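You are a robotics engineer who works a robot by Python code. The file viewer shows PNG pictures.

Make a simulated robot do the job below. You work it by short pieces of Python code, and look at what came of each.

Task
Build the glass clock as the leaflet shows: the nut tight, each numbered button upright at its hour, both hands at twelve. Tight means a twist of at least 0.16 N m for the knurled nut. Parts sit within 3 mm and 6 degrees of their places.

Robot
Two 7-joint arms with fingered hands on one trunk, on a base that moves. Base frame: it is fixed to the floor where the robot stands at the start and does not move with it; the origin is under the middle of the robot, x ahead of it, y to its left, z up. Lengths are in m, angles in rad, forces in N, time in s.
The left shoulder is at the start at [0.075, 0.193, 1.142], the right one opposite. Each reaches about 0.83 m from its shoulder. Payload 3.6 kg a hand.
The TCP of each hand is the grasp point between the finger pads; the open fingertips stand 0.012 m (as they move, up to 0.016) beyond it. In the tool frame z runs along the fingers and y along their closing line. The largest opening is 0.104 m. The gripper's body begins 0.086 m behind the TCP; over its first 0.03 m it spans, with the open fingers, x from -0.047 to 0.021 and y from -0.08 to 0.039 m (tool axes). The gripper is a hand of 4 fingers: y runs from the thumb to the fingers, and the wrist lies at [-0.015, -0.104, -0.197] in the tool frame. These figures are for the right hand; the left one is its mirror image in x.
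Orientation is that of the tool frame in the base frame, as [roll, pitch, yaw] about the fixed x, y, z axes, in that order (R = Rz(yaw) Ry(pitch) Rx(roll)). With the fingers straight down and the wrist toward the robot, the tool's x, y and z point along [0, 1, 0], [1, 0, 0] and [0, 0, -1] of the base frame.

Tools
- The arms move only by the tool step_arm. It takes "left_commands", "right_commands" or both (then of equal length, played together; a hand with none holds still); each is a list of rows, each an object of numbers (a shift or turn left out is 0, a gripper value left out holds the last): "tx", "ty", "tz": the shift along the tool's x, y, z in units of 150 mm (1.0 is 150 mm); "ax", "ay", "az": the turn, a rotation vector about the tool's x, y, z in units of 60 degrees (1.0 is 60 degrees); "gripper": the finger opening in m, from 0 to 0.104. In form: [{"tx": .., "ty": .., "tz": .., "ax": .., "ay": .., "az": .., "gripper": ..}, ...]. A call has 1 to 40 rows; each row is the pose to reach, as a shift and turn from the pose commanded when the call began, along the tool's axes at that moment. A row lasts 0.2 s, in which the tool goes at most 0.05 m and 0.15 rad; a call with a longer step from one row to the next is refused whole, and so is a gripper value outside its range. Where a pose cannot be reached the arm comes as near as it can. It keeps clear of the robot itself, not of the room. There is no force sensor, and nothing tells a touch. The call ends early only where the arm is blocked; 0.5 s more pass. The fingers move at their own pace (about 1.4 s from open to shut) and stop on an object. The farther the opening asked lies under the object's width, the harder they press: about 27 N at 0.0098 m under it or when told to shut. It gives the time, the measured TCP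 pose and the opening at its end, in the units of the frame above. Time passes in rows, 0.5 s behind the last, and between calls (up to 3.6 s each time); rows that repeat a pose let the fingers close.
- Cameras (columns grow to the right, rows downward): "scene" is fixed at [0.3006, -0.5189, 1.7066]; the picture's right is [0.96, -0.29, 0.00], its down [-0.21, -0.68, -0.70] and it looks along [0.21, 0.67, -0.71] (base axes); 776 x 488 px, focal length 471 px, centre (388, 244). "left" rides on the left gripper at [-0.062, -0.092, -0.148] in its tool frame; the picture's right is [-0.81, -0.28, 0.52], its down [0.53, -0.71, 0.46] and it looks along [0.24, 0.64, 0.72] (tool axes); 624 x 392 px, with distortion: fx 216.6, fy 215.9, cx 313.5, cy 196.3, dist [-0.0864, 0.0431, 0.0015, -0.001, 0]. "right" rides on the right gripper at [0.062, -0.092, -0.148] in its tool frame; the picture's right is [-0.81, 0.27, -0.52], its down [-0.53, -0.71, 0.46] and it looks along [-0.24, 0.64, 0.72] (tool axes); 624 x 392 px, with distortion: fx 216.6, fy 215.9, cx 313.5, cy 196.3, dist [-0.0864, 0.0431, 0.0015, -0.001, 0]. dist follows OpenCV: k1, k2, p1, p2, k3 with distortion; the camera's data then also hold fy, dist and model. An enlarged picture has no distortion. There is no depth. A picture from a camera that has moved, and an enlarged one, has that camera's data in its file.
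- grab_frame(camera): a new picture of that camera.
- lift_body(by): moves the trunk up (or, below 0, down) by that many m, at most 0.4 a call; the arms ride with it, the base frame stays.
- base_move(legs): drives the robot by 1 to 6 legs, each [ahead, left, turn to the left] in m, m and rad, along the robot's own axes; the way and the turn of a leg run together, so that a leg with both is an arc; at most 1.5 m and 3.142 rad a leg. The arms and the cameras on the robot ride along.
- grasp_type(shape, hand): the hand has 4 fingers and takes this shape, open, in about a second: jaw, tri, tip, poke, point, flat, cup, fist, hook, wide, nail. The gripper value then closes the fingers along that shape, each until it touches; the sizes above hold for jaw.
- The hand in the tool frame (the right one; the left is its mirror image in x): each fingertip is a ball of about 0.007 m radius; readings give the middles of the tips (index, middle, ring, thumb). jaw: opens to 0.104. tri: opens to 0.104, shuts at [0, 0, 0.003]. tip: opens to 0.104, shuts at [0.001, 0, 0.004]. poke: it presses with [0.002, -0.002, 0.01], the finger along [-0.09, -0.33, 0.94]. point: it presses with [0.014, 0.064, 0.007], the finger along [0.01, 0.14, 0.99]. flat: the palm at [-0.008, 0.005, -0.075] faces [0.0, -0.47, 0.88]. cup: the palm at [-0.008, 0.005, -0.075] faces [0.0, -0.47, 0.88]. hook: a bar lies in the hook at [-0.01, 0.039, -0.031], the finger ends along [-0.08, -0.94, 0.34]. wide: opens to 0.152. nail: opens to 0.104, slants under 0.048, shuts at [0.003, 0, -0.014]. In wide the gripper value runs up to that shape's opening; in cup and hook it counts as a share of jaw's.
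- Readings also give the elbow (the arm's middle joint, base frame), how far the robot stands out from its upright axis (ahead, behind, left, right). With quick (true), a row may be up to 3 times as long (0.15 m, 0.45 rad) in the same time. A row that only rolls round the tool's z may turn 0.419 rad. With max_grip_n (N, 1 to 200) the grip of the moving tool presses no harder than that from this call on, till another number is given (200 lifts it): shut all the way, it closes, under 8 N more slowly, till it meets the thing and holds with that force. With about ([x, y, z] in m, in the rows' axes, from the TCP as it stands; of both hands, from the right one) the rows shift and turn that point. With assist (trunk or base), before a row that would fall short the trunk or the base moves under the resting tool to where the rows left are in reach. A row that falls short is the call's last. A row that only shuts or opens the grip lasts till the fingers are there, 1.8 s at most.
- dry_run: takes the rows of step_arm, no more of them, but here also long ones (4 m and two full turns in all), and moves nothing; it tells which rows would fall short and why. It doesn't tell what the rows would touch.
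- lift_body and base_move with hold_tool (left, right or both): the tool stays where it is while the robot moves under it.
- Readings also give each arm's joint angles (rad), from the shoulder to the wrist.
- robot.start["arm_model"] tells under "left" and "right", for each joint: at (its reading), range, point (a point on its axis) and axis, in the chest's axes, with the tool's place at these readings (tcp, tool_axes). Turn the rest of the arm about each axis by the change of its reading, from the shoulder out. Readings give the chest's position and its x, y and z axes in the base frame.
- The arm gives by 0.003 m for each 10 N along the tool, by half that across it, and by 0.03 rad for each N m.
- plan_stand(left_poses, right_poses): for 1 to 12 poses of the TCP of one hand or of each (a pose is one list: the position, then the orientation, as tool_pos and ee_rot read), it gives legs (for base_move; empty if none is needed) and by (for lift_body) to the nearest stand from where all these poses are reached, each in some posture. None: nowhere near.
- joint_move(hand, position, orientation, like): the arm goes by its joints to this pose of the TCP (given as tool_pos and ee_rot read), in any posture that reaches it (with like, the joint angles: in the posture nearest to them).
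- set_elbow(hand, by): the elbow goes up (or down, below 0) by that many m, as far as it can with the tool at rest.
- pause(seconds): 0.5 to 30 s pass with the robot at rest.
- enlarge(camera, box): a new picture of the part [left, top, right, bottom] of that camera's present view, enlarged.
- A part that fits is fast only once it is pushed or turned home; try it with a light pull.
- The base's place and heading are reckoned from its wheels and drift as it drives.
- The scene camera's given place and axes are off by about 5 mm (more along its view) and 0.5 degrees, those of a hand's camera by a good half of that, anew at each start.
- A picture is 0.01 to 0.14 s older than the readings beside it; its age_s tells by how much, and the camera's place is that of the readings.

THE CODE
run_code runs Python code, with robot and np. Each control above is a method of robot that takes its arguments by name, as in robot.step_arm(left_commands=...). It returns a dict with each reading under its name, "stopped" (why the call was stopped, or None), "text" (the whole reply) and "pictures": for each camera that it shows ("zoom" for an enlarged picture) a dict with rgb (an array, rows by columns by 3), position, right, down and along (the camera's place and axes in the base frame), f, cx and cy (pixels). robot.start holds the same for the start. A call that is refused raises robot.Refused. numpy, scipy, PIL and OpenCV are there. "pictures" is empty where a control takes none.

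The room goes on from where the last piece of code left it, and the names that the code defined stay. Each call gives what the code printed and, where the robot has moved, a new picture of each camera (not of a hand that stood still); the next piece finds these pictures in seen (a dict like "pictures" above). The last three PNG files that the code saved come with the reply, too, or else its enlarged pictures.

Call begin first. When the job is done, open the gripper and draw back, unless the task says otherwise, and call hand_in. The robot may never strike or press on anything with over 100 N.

Request:
begin()

```text
The code runs in /workdir/runs/start0.
t: 0.0
left_tool_pos: [0.4695, 0.3533, 1.2092]
left_ee_rot: [-3.14, 0.001, 1.572]
left_grip_width: 0.1037
left_shape: jaw
left_fingertips: [[-0.0058, 0.0575, 0.0034], [0.0105, 0.0596, 0.0042], [0.028, 0.0602, 0.0001], [-0.0001, -0.0587, 0.0014]]
left_joint angles: [2.084, 1.08, -0.564, 1.747, 1.328, -2.011, 0.461]
left_elbow: [0.2367, 0.459, 1.1624]
right_tool_pos: [0.3538, -0.0248, 1.1465]
right_ee_rot: [-3.141, -0.001, 1.57]
right_grip_width: 0.1039
right_shape: jaw
right_fingertips: [[0.0065, 0.0582, 0.0029], [-0.0114, 0.059, 0.0037], [-0.0281, 0.0586, -0.0004], [-0.0008, -0.0587, 0.0024]]
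right_joint angles: [2.466, 0.433, -1.086, 2.265, -1.534, 2.011, -1.361]
right_elbow: [0.343, -0.3018, 1.2631]
trunk travel left (down, up): [-0.375, 0.161]
robot x, y, heading: [0.0002, -0.0027, -0.001]
stands out: [0.545, 0.266, 0.535, 0.369]
chest position: [0.0589, -0.0, 1.1524]
chest axes: [[0.8653, 0.0, -0.5013], [0.0, 1.0, 0.0], [0.5013, 0.0, 0.8653]]
at 0 s; pictures: scene, right, left
```

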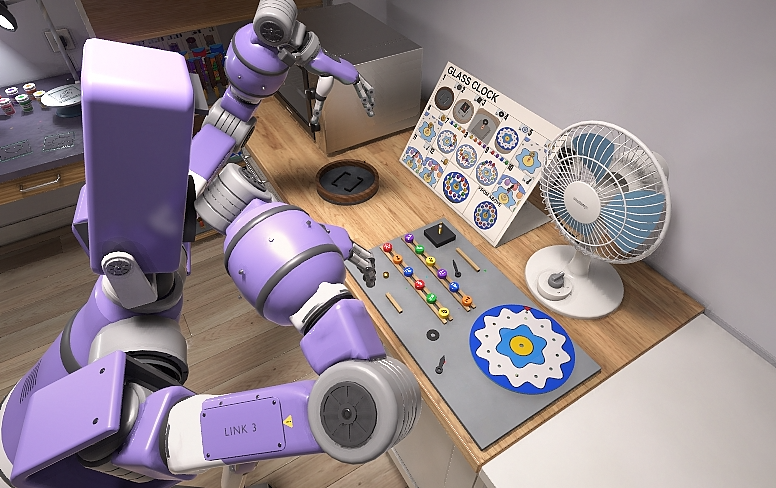

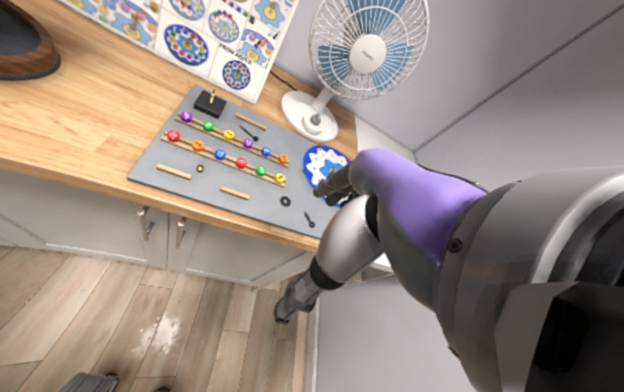

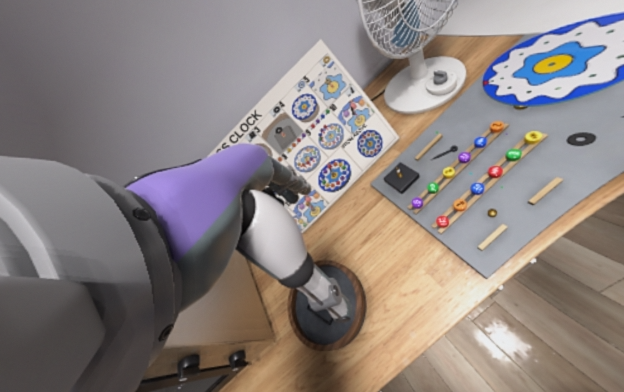

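```python
import numpy as np, cv2, json
from PIL import Image
print(robot.start.keys())
print(robot.start['arm_model'])
for k,v in robot.start['pictures'].items():
    print(k,{a:b for a,b in v.items() if a!='rgb'})
r=robot.enlarge(camera='scene', box=[395,55,565,250])
r=robot.enlarge(camera='scene', box=[360,210,610,450])
r=robot.enlarge(camera='scene', box=[300,140,400,220])
print(r['text'])
```

```text
dict_keys(['stopped', 'text', 't', 'left_tool_pos', 'left_ee_rot', 'left_grip_width', 'left_shape', 'left_fingertips', 'left_joint angles', 'left_elbow', 'right_tool_pos', 'right_ee_rot', 'right_grip_width', 'right_shape', 'right_fingertips', 'right_joint angles', 'right_elbow', 'trunk travel left (down, up)', 'robot x, y, heading', 'stands out', 'chest position', 'chest axes', 'pictures', 'arm_model'])
{'left': {'at': [2.08462, 1.08001, -0.56461, 1.74655, 1.32889, -2.0101, 0.46094], 'range': [[-1.15192, 2.96706], [-0.40143, 2.56563], [-2.56563, 2.56563], [0.03491, 2.51327], [-2.86234, 2.86234], [-2.00713, 2.00713], [-3.00197, 3.00197]], 'point': [[0.02, 0.1246, 0.0], [0.02, 0.1926, 0.0], [0.0584, 0.2752, 0.0217], [0.1479, 0.4604, 0.1005], [0.1527, 0.4474, 0.1962], [0.1378, 0.3685, 0.3748], [0.1884, 0.3685, 0.3534]], 'axis': [[0.0, -1.0, 0.0], [-0.4916, 0.0, 0.8708], [-0.4105, -0.882, -0.2317], [0.9119, -0.3982, -0.0997], [0.0761, 0.4026, -0.9122], [-0.1731, -0.8956, -0.4097], [-0.9211, 0.0, 0.3893]], 'slides': [False, False, False, False, False, False, False], 'tcp': [0.327, 0.3535, 0.2565], 'tool_axes': [[0.0, 1.0, 0.0], [0.8653, 0.0, 0.5013], [0.5013, 0.0, -0.8653]]}, 'right': {'at': [2.46615, 0.43232, -1.08577, 2.26491, -1.53449, 2.00992, -1.36171], 'range': [[-1.15192, 2.96706], [-0.40143, 2.56563], [-2.56563, 2.56563], [0.03491, 2.51327], [-2.86234, 2.86234], [-2.00713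, 2.00713], [-3.00197, 3.00197]], 'point': [[0.02, -0.1246, 0.0], [0.02, -0.1926, 0.0], [0.0731, -0.2318, 0.0663], [0.1933, -0.2999, 0.238], [0.1607, -0.2127, 0.2641], [0.0697, -0.0393, 0.2628], [0.1204, -0.0393, 0.2413]], 'axis': [[0.0, -1.0, 0.0], [0.7804, 0.0, -0.6252], [0.5677, -0.419, 0.7086], [-0.8126, -0.4233, 0.4007], [-0.4647, 0.8854, -0.0069], [-0.3812, -0.207, -0.901], [0.921, 0.0001, -0.3896]], 'slides': [False, False, False, False, False, False, False], 'tcp': [0.2589, -0.0243, 0.1444], 'tool_axes': [[0.0001, 1.0, 0.0005], [0.8654, -0.0003, 0.501], [0.501, 0.0004, -0.8654]]}}
scene {'position': array([ 0.3006, -0.5189,  1.7066]), 'right': array([ 0.9559, -0.2938,  0.    ]), 'down': array([-0.2093, -0.6809, -0.7018]), 'along': array([ 0.2062,  0.6708, -0.7124]), 'f': 471.3, 'cx': 388.0, 'cy': 244.0, 'age_s': 0.044}
right {'position': array([0.2618, 0.0374, 1.2969]), 'right': array([ 0.2753, -0.8112,  0.5159]), 'down': array([-0.7133, -0.5322, -0.4562]), 'along': array([ 0.6446, -0.2425, -0.725 ]), 'f': 216.6, 'cx': 313.5, 'cy': 196.3, 'fy': 215.9, 'dist': array([-0.0864,  0.0431,  0.0015, -0.001 ,  0.    ]), 'model': 'radial', 'age_s': 0.037}
left {'position': array([0.3756, 0.2924, 1.3597]), 'right': array([-0.2753, -0.811 , -0.5163]), 'down': array([-0.7133,  0.5324, -0.4559]), 'along': array([ 0.6446,  0.2427, -0.725 ]), 'f': 216.6, 'cx': 313.5, 'cy': 196.3, 'fy': 215.9, 'dist': array([-0.0864,  0.0431,  0.0015, -0.001 ,  0.    ]), 'model': 'radial', 'age_s': 0.041}
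6.10 times; it has an f, cx and cy of its own
at 0 s; pictures: 002_zoom.png, 003_zoom.png, 004_zoom.png
```

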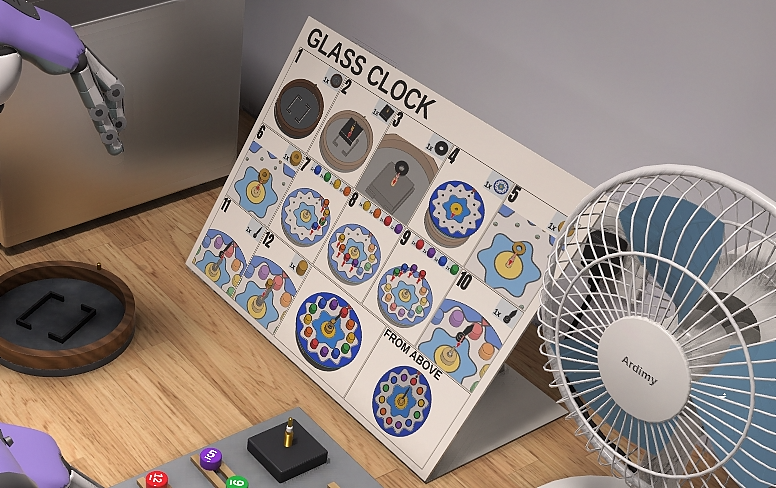

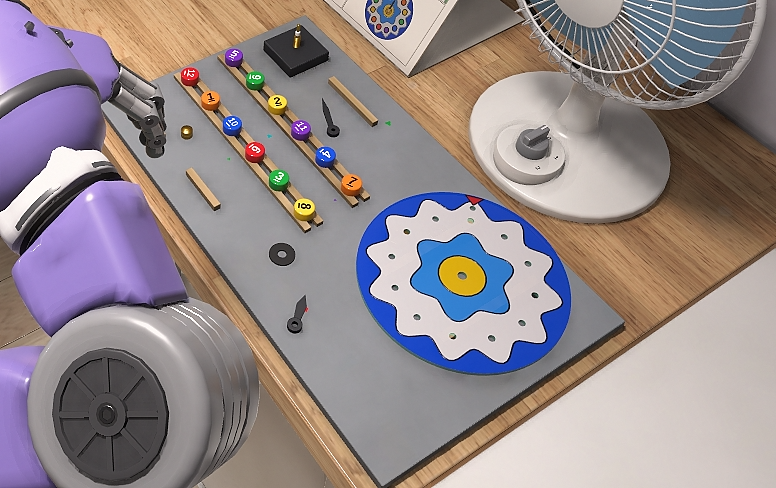

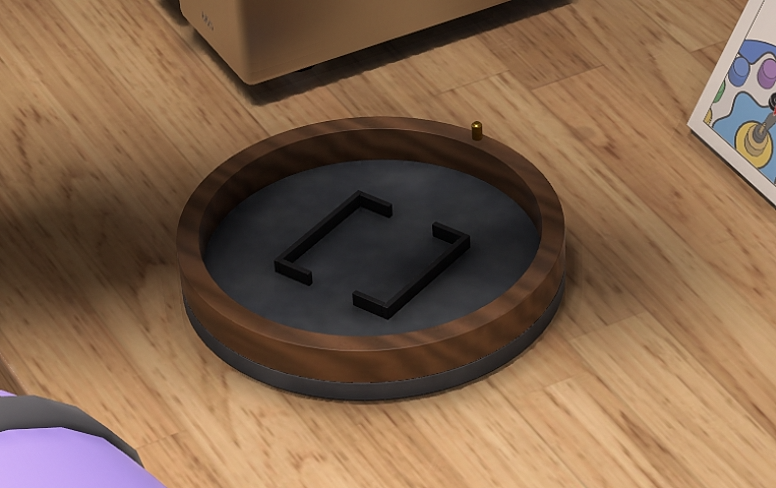

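```python
r=robot.enlarge(camera='scene', box=[420,70,520,135])
r=robot.enlarge(camera='scene', box=[470,105,570,180])
r=robot.enlarge(camera='scene', box=[400,110,500,185])
```

```text
at 0 s; pictures: 005_zoom.png, 006_zoom.png, 007_zoom.png
```

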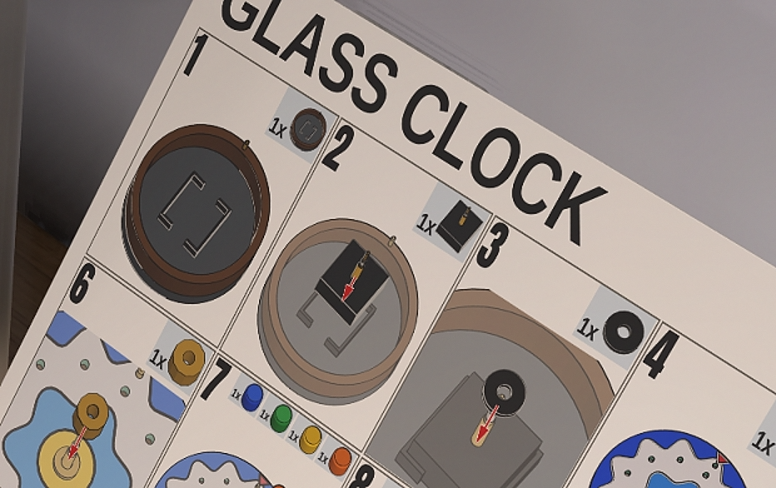

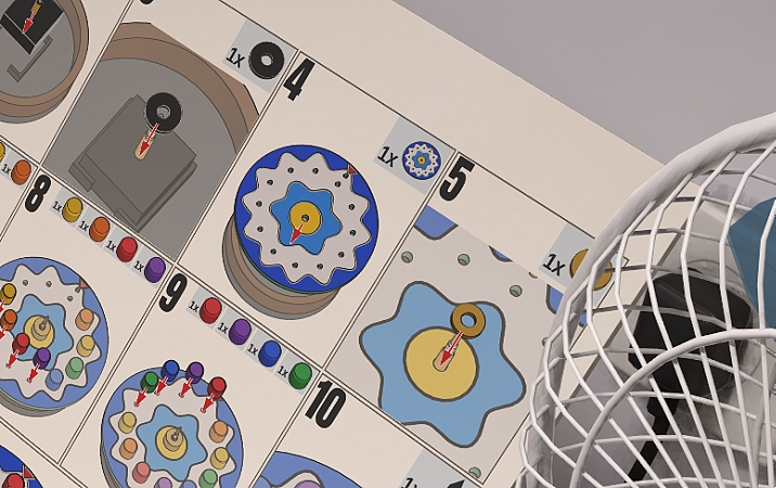

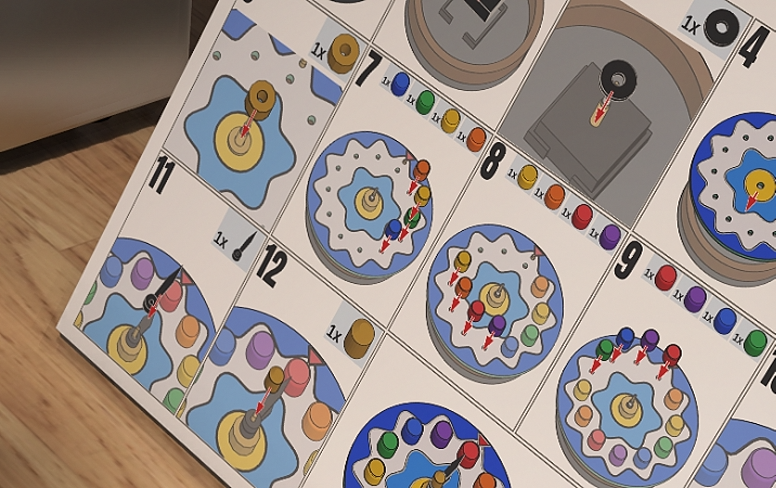

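```python
r=robot.enlarge(camera='scene', box=[435,160,535,240])
r=robot.enlarge(camera='left', box=[260,40,400,200])
r=robot.enlarge(camera='right', box=[100,0,290,110])
```

```text
at 0 s; pictures: 008_zoom.png, 009_zoom.png, 010_zoom.png
```

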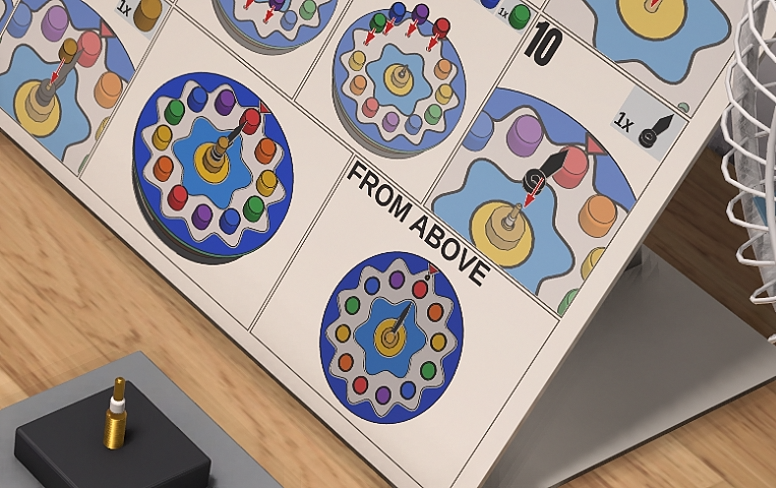

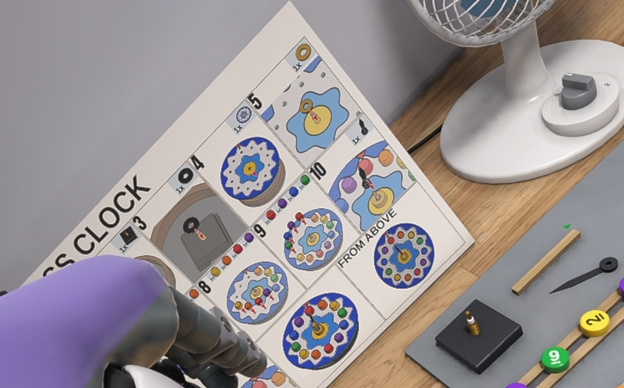

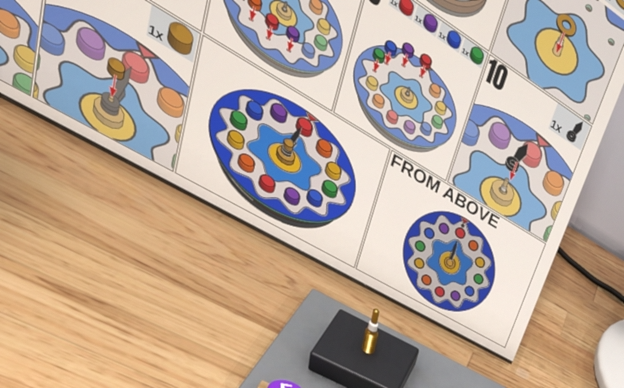

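```python
r=robot.enlarge(camera='scene', box=[370,215,490,290])
r=robot.enlarge(camera='scene', box=[370,270,490,345])
r=robot.enlarge(camera='scene', box=[460,295,590,400])
```

```text
at 0 s; pictures: 011_zoom.png, 012_zoom.png, 013_zoom.png
```

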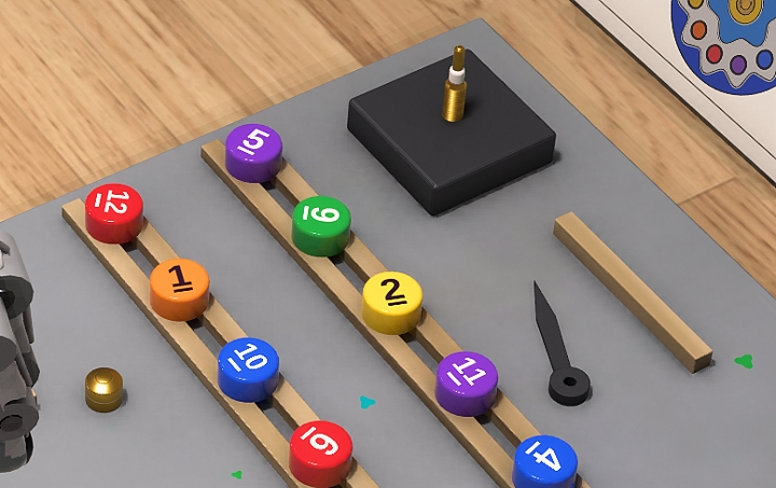

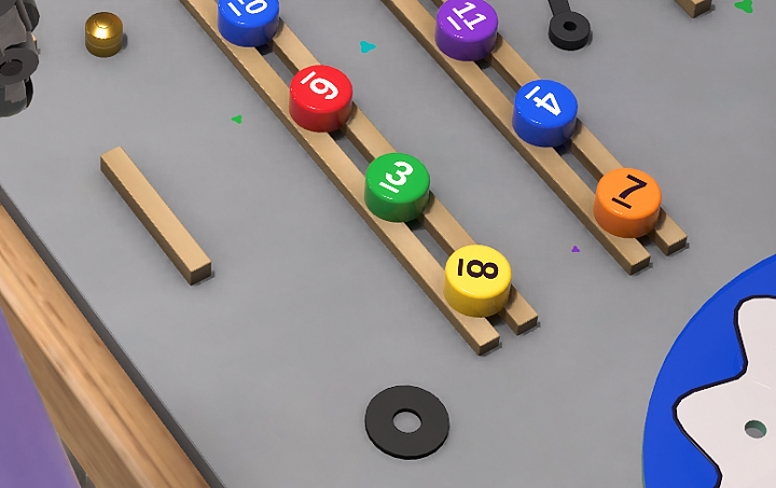

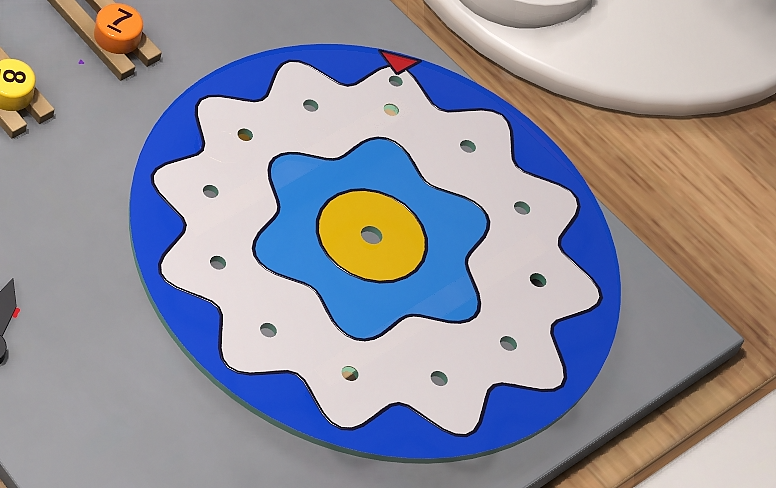

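```python
r=robot.enlarge(camera='left', box=[470,10,624,160])
r=robot.enlarge(camera='left', box=[380,110,570,270])
r=robot.enlarge(camera='right', box=[140,80,360,240])
```

```text
at 0 s; pictures: 014_zoom.png, 015_zoom.png, 016_zoom.png
```

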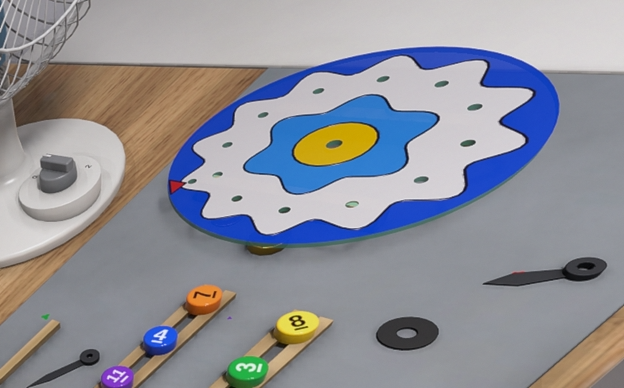

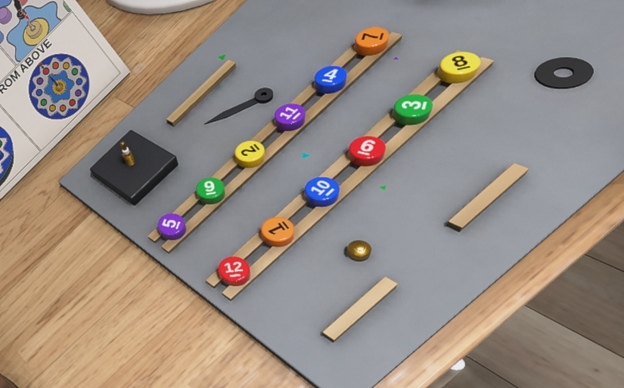

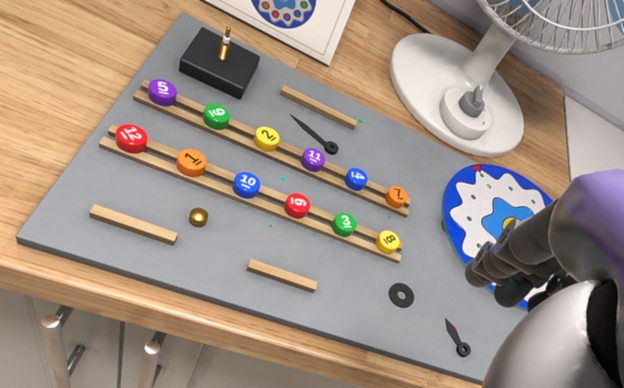

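```python
import time
from scipy.spatial.transform import Rotation as Rot
np.set_printoptions(precision=4, suppress=True, linewidth=150)
def ray(p,u,v):
    fx=p['f']; fy=p.get('fy',fx)
    if 'dist' in p and p['dist'] is not None:
        K=np.array([[fx,0,p['cx']],[0,fy,p['cy']],[0,0,1.]])
        xy=cv2.undistortPointsIter(np.array([[[u,v]]],float),K,np.array(p['dist'],float),None,None,(3,50,1e-9))[0,0]
    else:
        xy=np.array([(u-p['cx'])/fx,(v-p['cy'])/fy])
    d=xy[0]*np.array(p['right'])+xy[1]*np.array(p['down'])+np.array(p['along'])
    return np.array(p['position'],float), d/np.linalg.norm(d)
def onz(p,u,v,z):
    o,d=ray(p,u,v); return o+d*(z-o[2])/d[2]
def proj(p,X):
    X=np.atleast_2d(np.array(X,float))-np.array(p['position'])
    c=np.stack([X@np.array(p['right']),X@np.array(p['down']),X@np.array(p['along'])],1)
    fx=p['f']; fy=p.get('fy',fx)
    K=np.array([[fx,0,p['cx']],[0,fy,p['cy']],[0,0,1.]])
    d=np.array(p['dist'],float) if p.get('dist') is not None else np.zeros(5)
    uv=cv2.projectPoints(c,np.zeros(3),np.zeros(3),K,d)[0][:,0]
    return uv if len(uv)>1 else uv[0]
def tri(obs):
    A=np.zeros((3,3));b=np.zeros(3);R=[]
    for p,u,v in obs:
        o,d=ray(p,u,v);M=np.eye(3)-np.outer(d,d);A+=M;b+=M@o;R.append((o,M))
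    X=np.linalg.solve(A,b)
    return X,np.array([np.linalg.norm(M@(X-o)) for o,M in R])
def zoom(cam,box):
    return robot.enlarge(camera=cam,box=[int(round(b)) for b in box])['pictures']['zoom']
zs=zoom('scene',[360,210,610,450]); zl=zoom('left',[380,110,570,270]); zr=zoom('right',[140,80,360,240])
print({a:b for a,b in zl.items() if a!='rgb'})
for n,a,b,c in [('12',(190,75),(233,268),(131,135)),('8',(305,207),(459,64),(388,240)),('5',(234,55),(171,224),(162,90)),('7',(351,183),(372,39),(397,195)),('rw',(282,254),(563,72),(401,294)),('cap',(187,130),(358,248),(198,214))]:
    print(n,*tri([(zs,*a),(zl,*b),(zr,*c)]))
import os; print(os.listdir('.'))
```

```text
{'position': array([0.3756, 0.2924, 1.3597]), 'right': array([-0.2753, -0.811 , -0.5163]), 'down': array([-0.7133,  0.5324, -0.4559]), 'along': array([ 0.6446,  0.2427, -0.725 ]), 'f': 501.7, 'cx': -73.9, 'cy': 210.3, 'age_s': 0.041}
12 [0.5292 0.2165 0.922 ] [0.0058 0.004  0.0036]
8 [0.5837 0.0007 0.9254] [0.0047 0.0048 0.0027]
5 [0.5876 0.2318 0.9223] [0.0054 0.0044 0.0026]
7 [0.6414 0.016  0.9252] [0.0058 0.0052 0.0023]
rw [ 0.546  -0.0369  0.9127] [0.0051 0.0048 0.0032]
cap [0.5022 0.1412 0.9167] [0.0049 0.0037 0.0034]
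['now.json', '.link', '.new', '.mark', '.shown', 'printed.txt', 'pics']
at 0 s; pictures: 017_zoom.png, 018_zoom.png, 019_zoom.png
```

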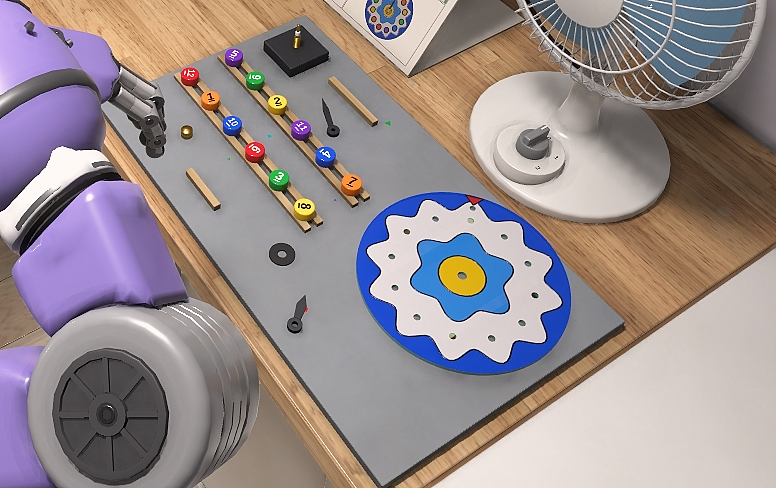

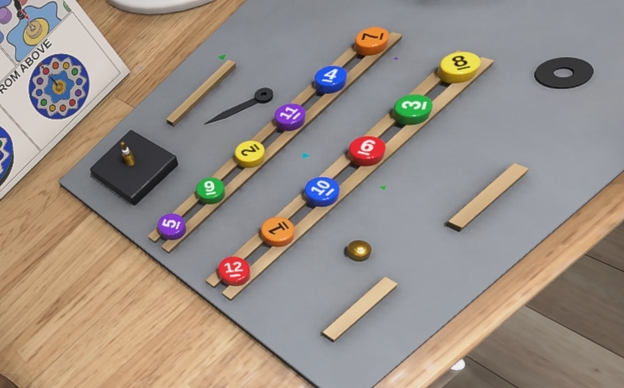

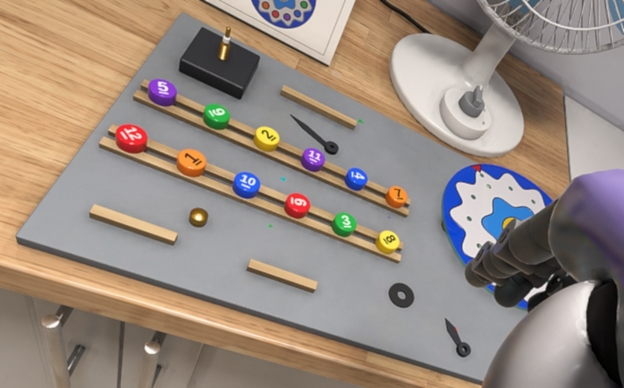

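```python
S0=robot.start['pictures']['scene']
for n,uv,z in [('mv_tl',(264,37),0.922),('mv_t',(302,22),0.922),('mv_r',(328,55),0.922),('mv_b',(291,71),0.922),('shaft',(298,26),0.95),('dial',(462,274),0.925),('dial12',(473,208),0.925),('dialL',(356,265),0.925),('dialR',(572,300),0.925),('hour',(295,325),0.91),('hour_tip',(305,294),0.91),('min',(333,131),0.91),('mintip',(323,98),0.91),('mat1',(381,486),0.908),('mat2',(625,325),0.908),('mat3',(305,15),0.908),('fan',(570,145),0.92)]:
    print(n,onz(zs,*uv,z))
zc=zoom('scene',[300,140,400,220])
for n,uv,z in [('L',(177,240),0.93),('R',(565,230),0.93),('T',(375,117),0.93),('B',(375,351),0.93),('pin',(477,138),0.93)]:
    print(n,onz(zc,*uv,z))
for n,uv,z in [('edge',(480,466),0.90),('edge',(275,195),0.90),('corner',(703,309),0.90),('mw',(328,155),0.90),('mw2',(410,128),0.90),('leafL',(400,160),0.9),('leafR',(494,247),0.9)]:
    print(n,onz(S0,*uv,z))
```

```text
mv_tl [0.6266 0.2455 0.922 ]
mv_t [0.6796 0.2568 0.922 ]
mv_r [0.6874 0.1949 0.922 ]
mv_b [0.6367 0.1832 0.922 ]
shaft [0.6591 0.2241 0.95  ]
dial [ 0.6921 -0.1183  0.925 ]
dial12 [ 0.7397 -0.0527  0.925 ]
dialL [ 0.6003 -0.0797  0.925 ]
dialR [ 0.7759 -0.1732  0.925 ]
hour [ 0.5257 -0.1143  0.91  ]
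hour_tip [ 0.5467 -0.0866  0.91  ]
min [0.6523 0.0942 0.91  ]
mintip [0.6609 0.1432 0.91  ]
mat1 [ 0.5398 -0.2708  0.908 ]
mat2 [ 0.8184 -0.2031  0.908 ]
mat3 [0.6946 0.2814 0.908 ]
fan [ 0.8823 -0.0062  0.92  ]
L [0.4111 0.5014 0.93  ]
R [0.5757 0.4583 0.93  ]
T [0.5159 0.5655 0.93  ]
B [0.4762 0.4023 0.93  ]
pin [0.5566 0.5359 0.93  ]
edge [ 0.5281 -0.2925  0.9   ]
edge [0.2991 0.5054 0.9   ]
corner [ 1.1142 -0.1396  0.9   ]
mw [0.4731 0.6451 0.9   ]
mw2 [0.7525 0.7137 0.9   ]
leafL [0.6684 0.5587 0.9   ]
leafR [0.773  0.1566 0.9   ]
at 0 s; pictures: 020_zoom.png
```

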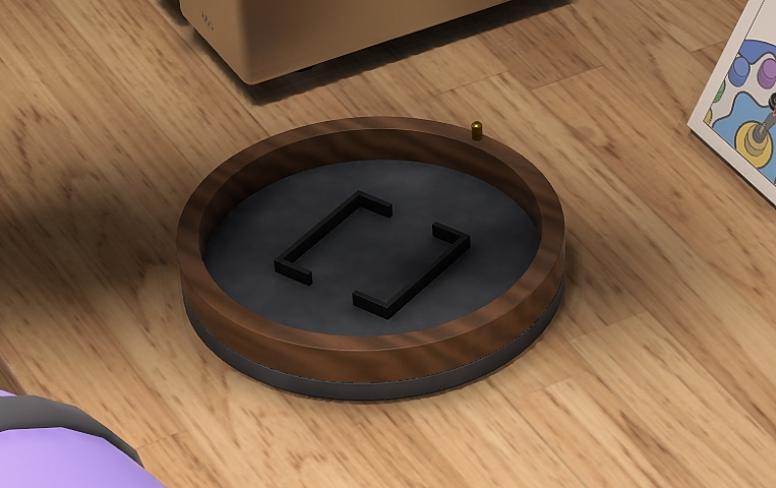

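```python
lib = r'''
import numpy as np, cv2, time
from PIL import Image
from scipy.spatial.transform import Rotation as Rot, Slerp
from scipy.optimize import least_squares
AM=robot.start['arm_model']
ST={'r':robot.start}
def upd(r):
    if 'left_tool_pos' in r: ST['r']=r
    if r.get('stopped'): print('STOPPED:',r['stopped'])
    return r
def pose(h,r=None):
    r=r or ST['r']
    return np.array(r[h+'_tool_pos'],float), Rot.from_euler('xyz',r[h+'_ee_rot']).as_matrix()
def Rz(a): return Rot.from_euler('z',a,degrees=True).as_matrix()
RD=np.array([[0,1,0],[1,0,0],[0,0,-1.]]).T
def Rdown(yaw,tx=0,ty=0):
    # yaw: heading of tool y (thumb->fingers), degrees from base x; tx,ty turns about tool x,y
    return Rz(yaw)@RD@Rot.from_euler('xy',[tx,ty],degrees=True).as_matrix()
def yaw_of(R): return np.degrees(np.arctan2(R[1,1],R[0,1]))
def fk(h,q):
    m=AM[h]; R=np.eye(3); t=np.zeros(3); pts=[]
    for i in range(7):
        a=np.array(m['axis'][i]); a=a/np.linalg.norm(a); p=np.array(m['point'][i])
        pts.append(R@p+t)
        Ri=Rot.from_rotvec(a*(q[i]-m['at'][i])).as_matrix()
        t=R@(p-Ri@p)+t; R=R@Ri
    return R@np.array(m['tcp'])+t, R@np.array(m['tool_axes']).T, np.array(pts)
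def chest(r=None):
    r=r or ST['r']; return np.array(r['chest position']), np.array(r['chest axes']).T
def fkw(h,q,ch=None):
    c,C=ch or chest(); p,R,pts=fk(h,q); return c+C@p, C@R, c+pts@C.T
def ik(h,p,R,q0=None,ch=None,marg=0.03,w=0.002):
    q0=np.array(ST['r'][h+'_joint angles'] if q0 is None else q0,float)
    rg=np.array(AM[h]['range']); lo=rg[:,0]+marg; hi=rg[:,1]-marg
    q0=np.clip(q0,lo+1e-4,hi-1e-4)
    def f(q):
        a,A,_=fkw(h,q,ch)
        return np.r_[a-p,0.2*Rot.from_matrix(A@R.T).as_rotvec(),w*(q-q0)]
    s=least_squares(f,q0,bounds=(lo,hi),max_nfev=60)
    return s.x,np.linalg.norm(s.fun[:6])
def rows_for(p0,R0,wps,vl=0.035,va=0.12):
    rows=[]; pa,Ra=p0,R0
    for wp in wps:
        p,R=np.array(wp[0],float),wp[1]
        rv=Rot.from_matrix(Ra.T@R).as_rotvec()
        v=wp[2] if len(wp)>2 and wp[2] else vl
        n=max(1,int(np.ceil(max(np.linalg.norm(p-pa)/v,np.linalg.norm(rv)/va)-1e-9)))
        for k in range(1,n+1):
            s=k/n; pk=pa+s*(p-pa); Rk=Ra@Rot.from_rotvec(rv*s).as_matrix()
            rows.append((pk,Rk))
        pa,Ra=p,R
    return rows
def enc(p0,R0,p,R,g=None):
    t=R0.T@(p-p0)/0.15; a=Rot.from_matrix(R0.T@R).as_rotvec()/(np.pi/3)
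    d=dict(zip(['tx','ty','tz','ax','ay','az'],map(float,np.r_[t,a])))
    if g is not None: d['gripper']=float(g)
    return d
CMD={}
def sync(h): CMD[h]=pose(h)
def path(h,wps,g=None,vl=0.035,va=0.12,hold=0,**kw):
    if h not in CMD: sync(h)
    rows=rows_for(*CMD[h],wps,vl,va); rows+= [rows[-1]]*hold
    while rows:
        part,rows=rows[:40],rows[40:]
        p0,R0=CMD[h]
        r=upd(robot.step_arm(**{h+'_commands':[enc(p0,R0,p,R,g) for p,R in part]},**kw))
        CMD[h]=part[-1]
        pm,Rm=pose(h)
        e=np.linalg.norm(pm-CMD[h][0]); ea=np.linalg.norm(Rot.from_matrix(Rm.T@CMD[h][1]).as_rotvec())
        if r.get('stopped') or e>0.008 or ea>0.05:
            print('OFF',h,'err',pm-CMD[h][0],round(ea,3)); print(r['text'][:400]); sync(h); r['off']=True; return r
    return r
def go(h,p=None,R=None,g=None,**kw):
    if h not in CMD: sync(h)
    return path(h,[(CMD[h][0] if p is None else p, CMD[h][1] if R is None else R)],g,**kw)
def rel(h,d,g=None,**kw): return go(h,CMD[h][0]+np.array(d,float),None,g,**kw)
def grip(h,g,n=1,**kw):
    return upd(robot.step_arm(**{h+'_commands':[{'gripper':float(g)}]*n},**kw))
def dry(h,wps):
    p0,R0=CMD[h] if h in CMD else pose(h)
    rows=rows_for(p0,R0,wps,0.1,0.3)
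    return robot.dry_run(**{h+'_commands':[enc(p0,R0,p,R) for p,R in rows]})['text']
def stat(h):
    r=ST['r']; p,R=pose(h)
    s=f"{h} p={np.round(p,4)} yaw={yaw_of(R):.1f} z={np.round(R[:,2],3)} w={r[h+'_grip_width']} q={np.round(r[h+'_joint angles'],2)} elb={np.round(r[h+'_elbow'],2)}"
    if h in CMD: s+=f" e={np.round((p-CMD[h][0])*1000,1)} ea={np.round(np.degrees(Rot.from_matrix(R@CMD[h][1].T).as_rotvec()),2)}"
    print(s)
def grab(cam): return robot.grab_frame(camera=cam)['pictures'][cam]
def save(img,name): Image.fromarray(img).save(name)
'''
open('/workdir/lib1.py','w').write(lib); exec(lib)
for h in ['left','right']:
    print(fkw(h,ST['r'][h+'_joint angles'])[0],pose(h)[0])
for h,P in [('left',(0.494,0.481,0.95)),('left',(0.56,0.12,0.92)),('left',(0.66,0.22,0.92)),('right',(0.56,0.12,0.92)),('right',(0.54,-0.08,0.92))]:
    out=[]
    for sgn in (-1,1):
        q=None
        for y in range(0,181,15):
            q,e=ik(h,np.array(P),Rdown(sgn*y),q)
            if e>0.002: break
        out.append(sgn*(y-15))
    print(h,P,out)
```

```text
[0.4703 0.3537 1.2103] [0.4695 0.3533 1.2092]
[ 0.3554 -0.0247  1.1475] [ 0.3538 -0.0248  1.1465]
left (0.494, 0.481, 0.95) [-105, 165]
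left (0.56, 0.12, 0.92) [-165, 135]
left (0.66, 0.22, 0.92) [-75, 105]
right (0.56, 0.12, 0.92) [-60, 60]
right (0.54, -0.08, 0.92) [-165, 45]
at 0 s; pictures: none, as the robot has not moved
```

```python
CAL={'left':[],'right':[]}
def snap(h,store=True):
    r=upd(robot.grab_frame(camera=h)); p=r['pictures'][h]
    p['tp'],p['tR']=pose(h)
    if store: CAL[h].append(p)
    return p
sync('left');sync('right')
snap('left');snap('right')
r=go('right',[0.47,-0.04,1.04],Rdown(20)); stat('right'); print(r['text'])
p=snap('right')
```

```text
right p=[ 0.4719 -0.0394  1.0404] yaw=20.1 z=[ 0.     0.001 -1.   ] w=0.1036 q=[ 2.27  0.7  -1.4   2.16 -1.89  1.45 -2.01] elb=[ 0.33 -0.37  1.18] e=[1.9 0.6 0.4] ea=[ 0.07 -0.01  0.12]
t: 1.5
left_tool_pos: [0.4695, 0.3529, 1.2094]
left_ee_rot: [-3.14, 0.001, 1.572]
left_grip_width: 0.1037
left_shape: jaw
left_fingertips: [[-0.0058, 0.0575, 0.0034], [0.0105, 0.0596, 0.0042], [0.028, 0.0602, 0.0001], [-0.0001, -0.0587, 0.0014]]
left_joint angles: [2.131, 1.082, -0.599, 1.733, 1.342, -2.009, 0.461]
left_elbow: [0.2353, 0.4609, 1.1622]
right_tool_pos: [0.4719, -0.0394, 1.0404]
right_ee_rot: [3.141, -0.001, 1.922]
right_grip_width: 0.1036
right_shape: jaw
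right_fingertips: [[0.0065, 0.0582, 0.0029], [-0.0114, 0.059, 0.0037], [-0.0281, 0.0586, -0.0004], [-0.0008, -0.0587, 0.0024]]
right_joint angles: [2.272, 0.696, -1.396, 2.159, -1.887, 1.45, -2.009]
right_elbow: [0.3299, -0.3707, 1.1846]
right joints allow a turn about the tool's z of: [5.411, -0.698]
trunk travel left (down, up): [-0.375, 0.161]
robot x, y, heading: [0.0002, -0.0027, -0.001]
stands out: [0.549, 0.268, 0.535, 0.437]
chest position: [0.0588, -0.0003, 1.1455]
chest axes: [[0.862, 0.0001, -0.5069], [0.0, 1.0, 0.0002], [0.5069, -0.0002, 0.862]]
at 2 s; pictures: scene, right
```

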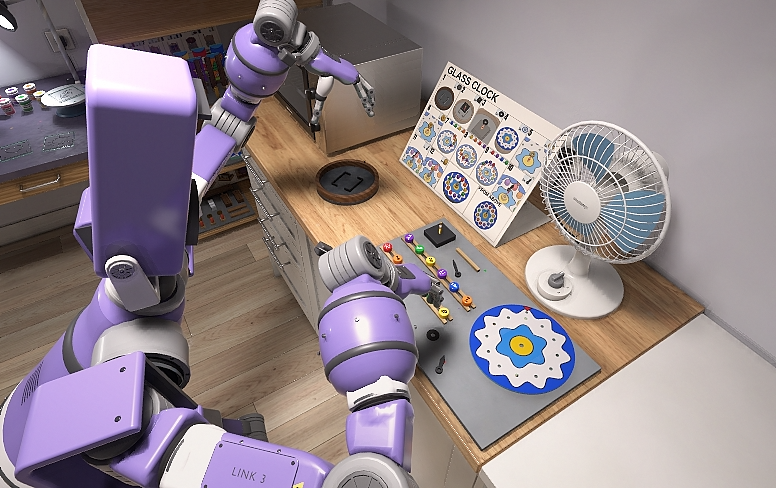

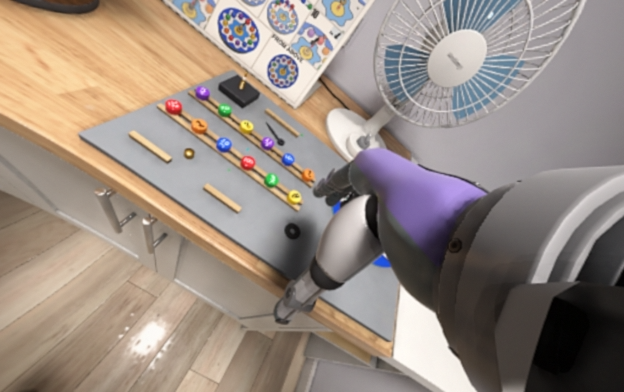

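```python
ims=[]
for sh,g in [('tip',0.03),('nail',0.03),('nail',0.012),('tri',0.03)]:
    upd(robot.grasp_type(shape=sh,hand='right'))
    r=grip('right',g)
    print(sh,g,r['right_grip_width'],r['right_fingertips'])
    z=zoom('right',[230,130,450,330]); 
    im=z['rgb'].copy(); p,R=pose('right')
    for t in r['right_fingertips']:
        uv=proj(z,p+R@np.array(t)); cv2.circle(im,tuple(int(x) for x in uv),3,(255,0,0),-1)
    uv=proj(z,p); cv2.circle(im,tuple(int(x) for x in uv),3,(0,255,0),-1)
    z2=zoom('scene',[370,240,470,330])
    ims.append(np.hstack([cv2.resize(im,(480,436)),cv2.resize(z2['rgb'],(480,436))]))
save(np.vstack(ims[:2]),'a.png'); save(np.vstack(ims[2:]),'b.png')
```

```text
tip 0.03 0.0291 [[0.0001, 0.0218, 0.004], [-0.0094, -0.0043, -0.0482], [-0.0243, -0.0075, -0.0549], [-0.0001, -0.0219, 0.0027]]
nail 0.03 0.0306 [[0.002, 0.021, -0.0144], [-0.0094, -0.0043, -0.0482], [-0.0246, -0.007, -0.0562], [0.0019, -0.0234, -0.0154]]
nail 0.012 0.0109 [[0.0031, 0.0116, -0.0145], [-0.0094, -0.0043, -0.0482], [-0.025, -0.0069, -0.0553], [0.0028, -0.0138, -0.0152]]
tri 0.03 0.0305 [[0.0083, 0.0216, 0.004], [-0.0092, 0.022, 0.0035], [-0.025, -0.0069, -0.0553], [-0.0001, -0.0232, 0.0022]]
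at 13 s; pictures: scene, right, a.png, b.png
```

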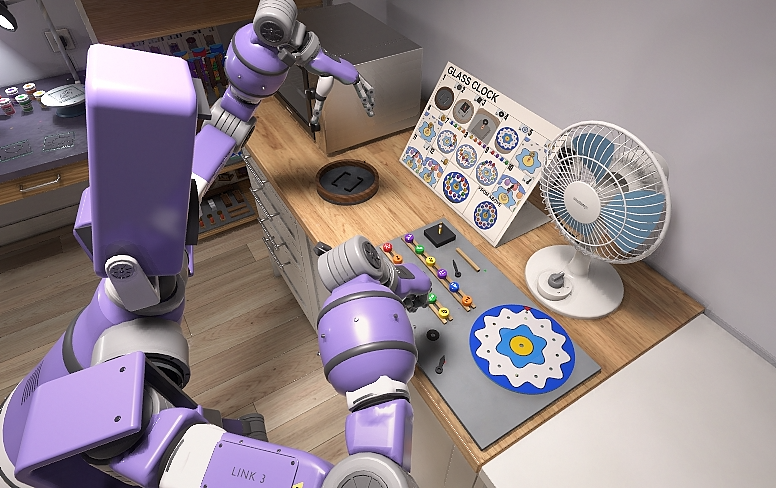

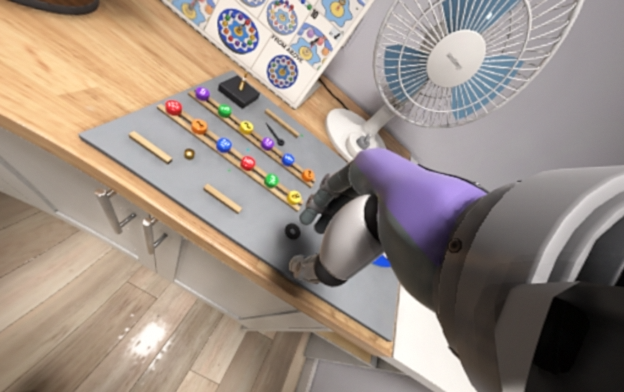

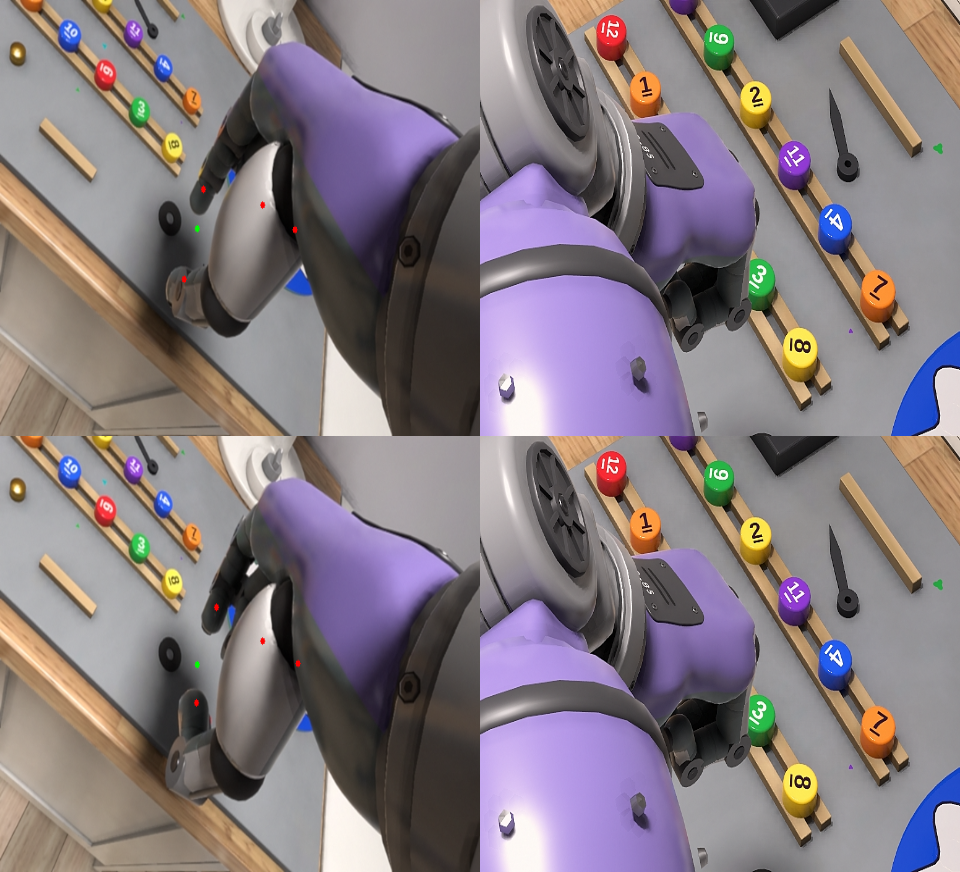

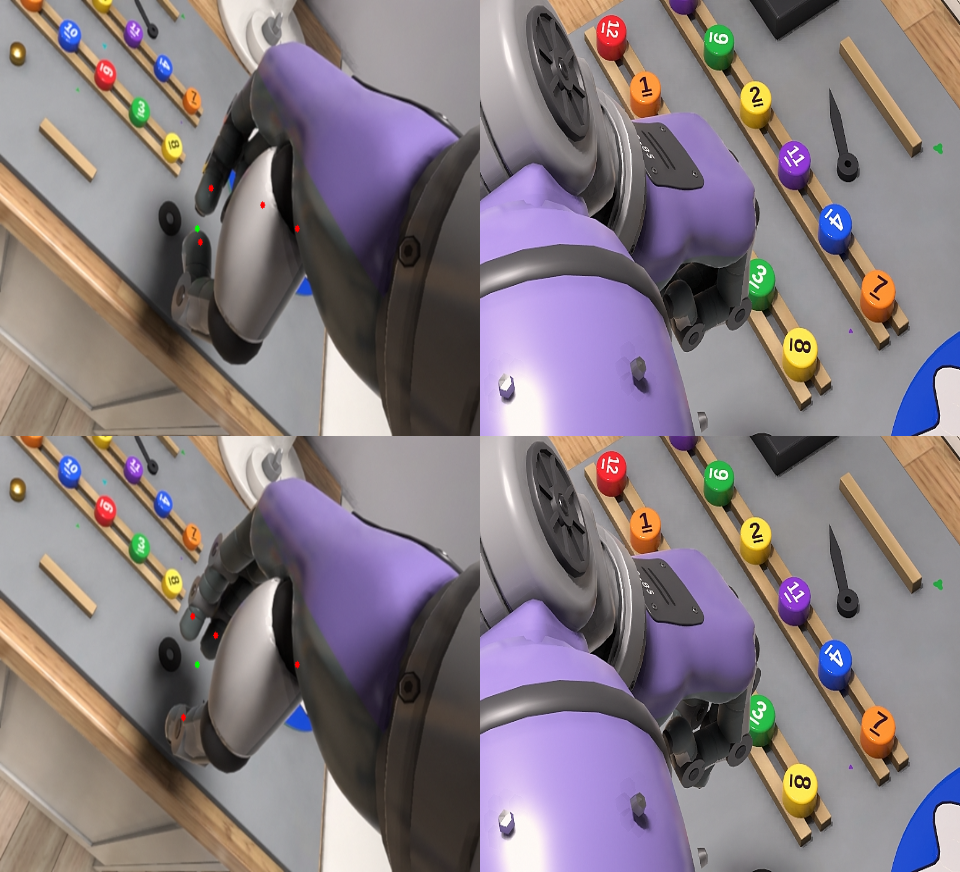

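```python
upd(robot.grasp_type(shape='tip',hand='right')); grip('right',0.03)
def zoom_at(cam,X,rad,base=None,maxz=6.0):
    # enlarged picture about world point X with radius rad (m)
    if base is None:
        base=S0 if cam=='scene' else nomcam(cam)
    X=np.array(X,float); d=(X-base['position'])@base['along']
    if d<0.02: return None
    uv=proj(base,X); W,H=(776,488) if cam=='scene' else (624,392)
    if not(0<uv[0]<W and 0<uv[1]<H): return None
    r=base['f']*rad/d; hh=max(r,H/2/maxz); hw=hh*W/H
    hw=min(hw,W/2);hh=min(hh,H/2)
    u=np.clip(uv[0],hw,W-hw); v=np.clip(uv[1],hh,H-hh)
    z=zoom(cam,[u-hw,v-hh,u+hw,v+hh]); z['cam']=cam
    if cam!='scene': z['tp'],z['tR']=pose(cam)
    return z
MOUNT={}
for h in ['left','right']:
    p=CAL[h][0]; R=p['tR']
    MOUNT[h]=(R.T@(p['position']-p['tp']),R.T@np.array([p['right'],p['down'],p['along']]).T)
    print(h,MOUNT[h])
p=CAL['right'][1];R=p['tR'];print(R.T@(p['position']-p['tp']),R.T@np.array([p['right'],p['down'],p['along']]).T)
def nomcam(h,tp=None,tR=None):
    if tp is None: tp,tR=pose(h)
    t,M=MOUNT[h]; A=tR@M; b=dict(CAL[h][0]); b.pop('rgb')
    b.update(position=tp+tR@t,right=A[:,0],down=A[:,1],along=A[:,2]); return b
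VIEWS=[]
TG=[(0.56,0.18,0.922),(0.61,0.05,0.922),(0.69,-0.118,0.925)]
def calview(h,tg=TG):
    b=snap(h); zz=[zoom_at(h,t,0.11,b) for t in tg]
    VIEWS.append(dict(h=h,base=b,z=[z for z in zz if z is not None]))
t0=time.time()
PR=[((0.52,0.0,1.02),(0,0,0)),((0.55,0.03,1.02),(-35,0,0)),((0.58,0.0,1.0),(35,0,0)),((0.62,-0.08,1.02),(50,10,0)),((0.58,-0.2,1.02),(0,0,0)),((0.62,-0.2,1.02),(-30,0,0)),((0.55,-0.12,1.0),(0,-30,0)),((0.56,-0.04,1.02),(0,0,25)),((0.56,0.0,1.02),(0,0,-25)),((0.58,-0.02,1.03),(-10,20,0))]
q=None
for P,a in PR:
    q,e=ik('right',np.array(P),Rdown(*a),q); print(P,a,round(e,4),q.round(2),fkw('right',q)[2][[3,5]].round(2).tolist())
```

```text
left (array([-0.0609, -0.0942, -0.1503]), array([[-0.8102,  0.5337,  0.2426],
       [-0.2755, -0.7119,  0.646 ],
       [ 0.5175,  0.4565,  0.7237]]))
right (array([ 0.0623, -0.0921, -0.1503]), array([[-0.8105, -0.5332, -0.2427],
       [ 0.2756, -0.7126,  0.6452],
       [-0.5169,  0.4561,  0.7244]]))
[ 0.0616 -0.0937 -0.1491] [[-0.8115 -0.5315 -0.2432]
 [ 0.2742 -0.7136  0.6446]
 [-0.516   0.4564  0.7248]]
(0.52, 0.0, 1.02) (0, 0, 0) 0.0 [ 2.27  0.44 -1.49  1.92 -2.02  1.6  -1.68] [[0.37, -0.3, 1.19], [0.42, -0.01, 1.22]]
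(0.55, 0.03, 1.02) (-35, 0, 0) 0.0 [ 2.28  0.12 -1.53  1.53 -2.    1.9  -1.24] [[0.38, -0.2, 1.19], [0.46, 0.08, 1.22]]
(0.58, 0.0, 1.0) (35, 0, 0) 0.0001 [ 2.11  0.51 -1.39  1.66 -1.89  1.2  -2.56] [[0.36, -0.32, 1.14], [0.5, -0.07, 1.2]]
(0.62, -0.08, 1.02) (50, 10, 0) 0.0344 [ 2.29  0.56 -1.56  1.45 -1.57  1.2  -2.97] [[0.35, -0.33, 1.19], [0.55, -0.13, 1.23]]
(0.58, -0.2, 1.02) (0, 0, 0) 0.0 [ 2.3   0.93 -1.57  1.85 -1.93  1.31 -2.18] [[0.28, -0.43, 1.18], [0.48, -0.22, 1.22]]
(0.62, -0.2, 1.02) (-30, 0, 0) 0.0 [ 2.32  0.7  -1.62  1.63 -2.04  1.57 -1.72] [[0.33, -0.37, 1.19], [0.52, -0.16, 1.22]]
(0.55, -0.12, 1.0) (0, -30, 0) 0.0 [ 2.17  0.88 -1.71  2.33 -2.78  1.42 -1.53] [[0.3, -0.42, 1.15], [0.36, -0.13, 1.12]]
(0.56, -0.04, 1.02) (0, 0, 25) 0.0 [ 2.14  0.77 -1.43  1.94 -1.98  1.13 -1.74] [[0.32, -0.39, 1.15], [0.46, -0.14, 1.19]]
(0.56, 0.0, 1.02) (0, 0, -25) 0.0 [ 2.4   0.14 -1.71  1.57 -2.    1.73 -1.92] [[0.38, -0.21, 1.22], [0.46, 0.07, 1.21]]
(0.58, -0.02, 1.03) (-10, 20, 0) 0.0 [ 2.29  0.3  -1.49  1.31 -1.71  1.64 -1.97] [[0.38, -0.26, 1.2], [0.55, -0.03, 1.25]]
at 16 s; pictures: scene, right
```

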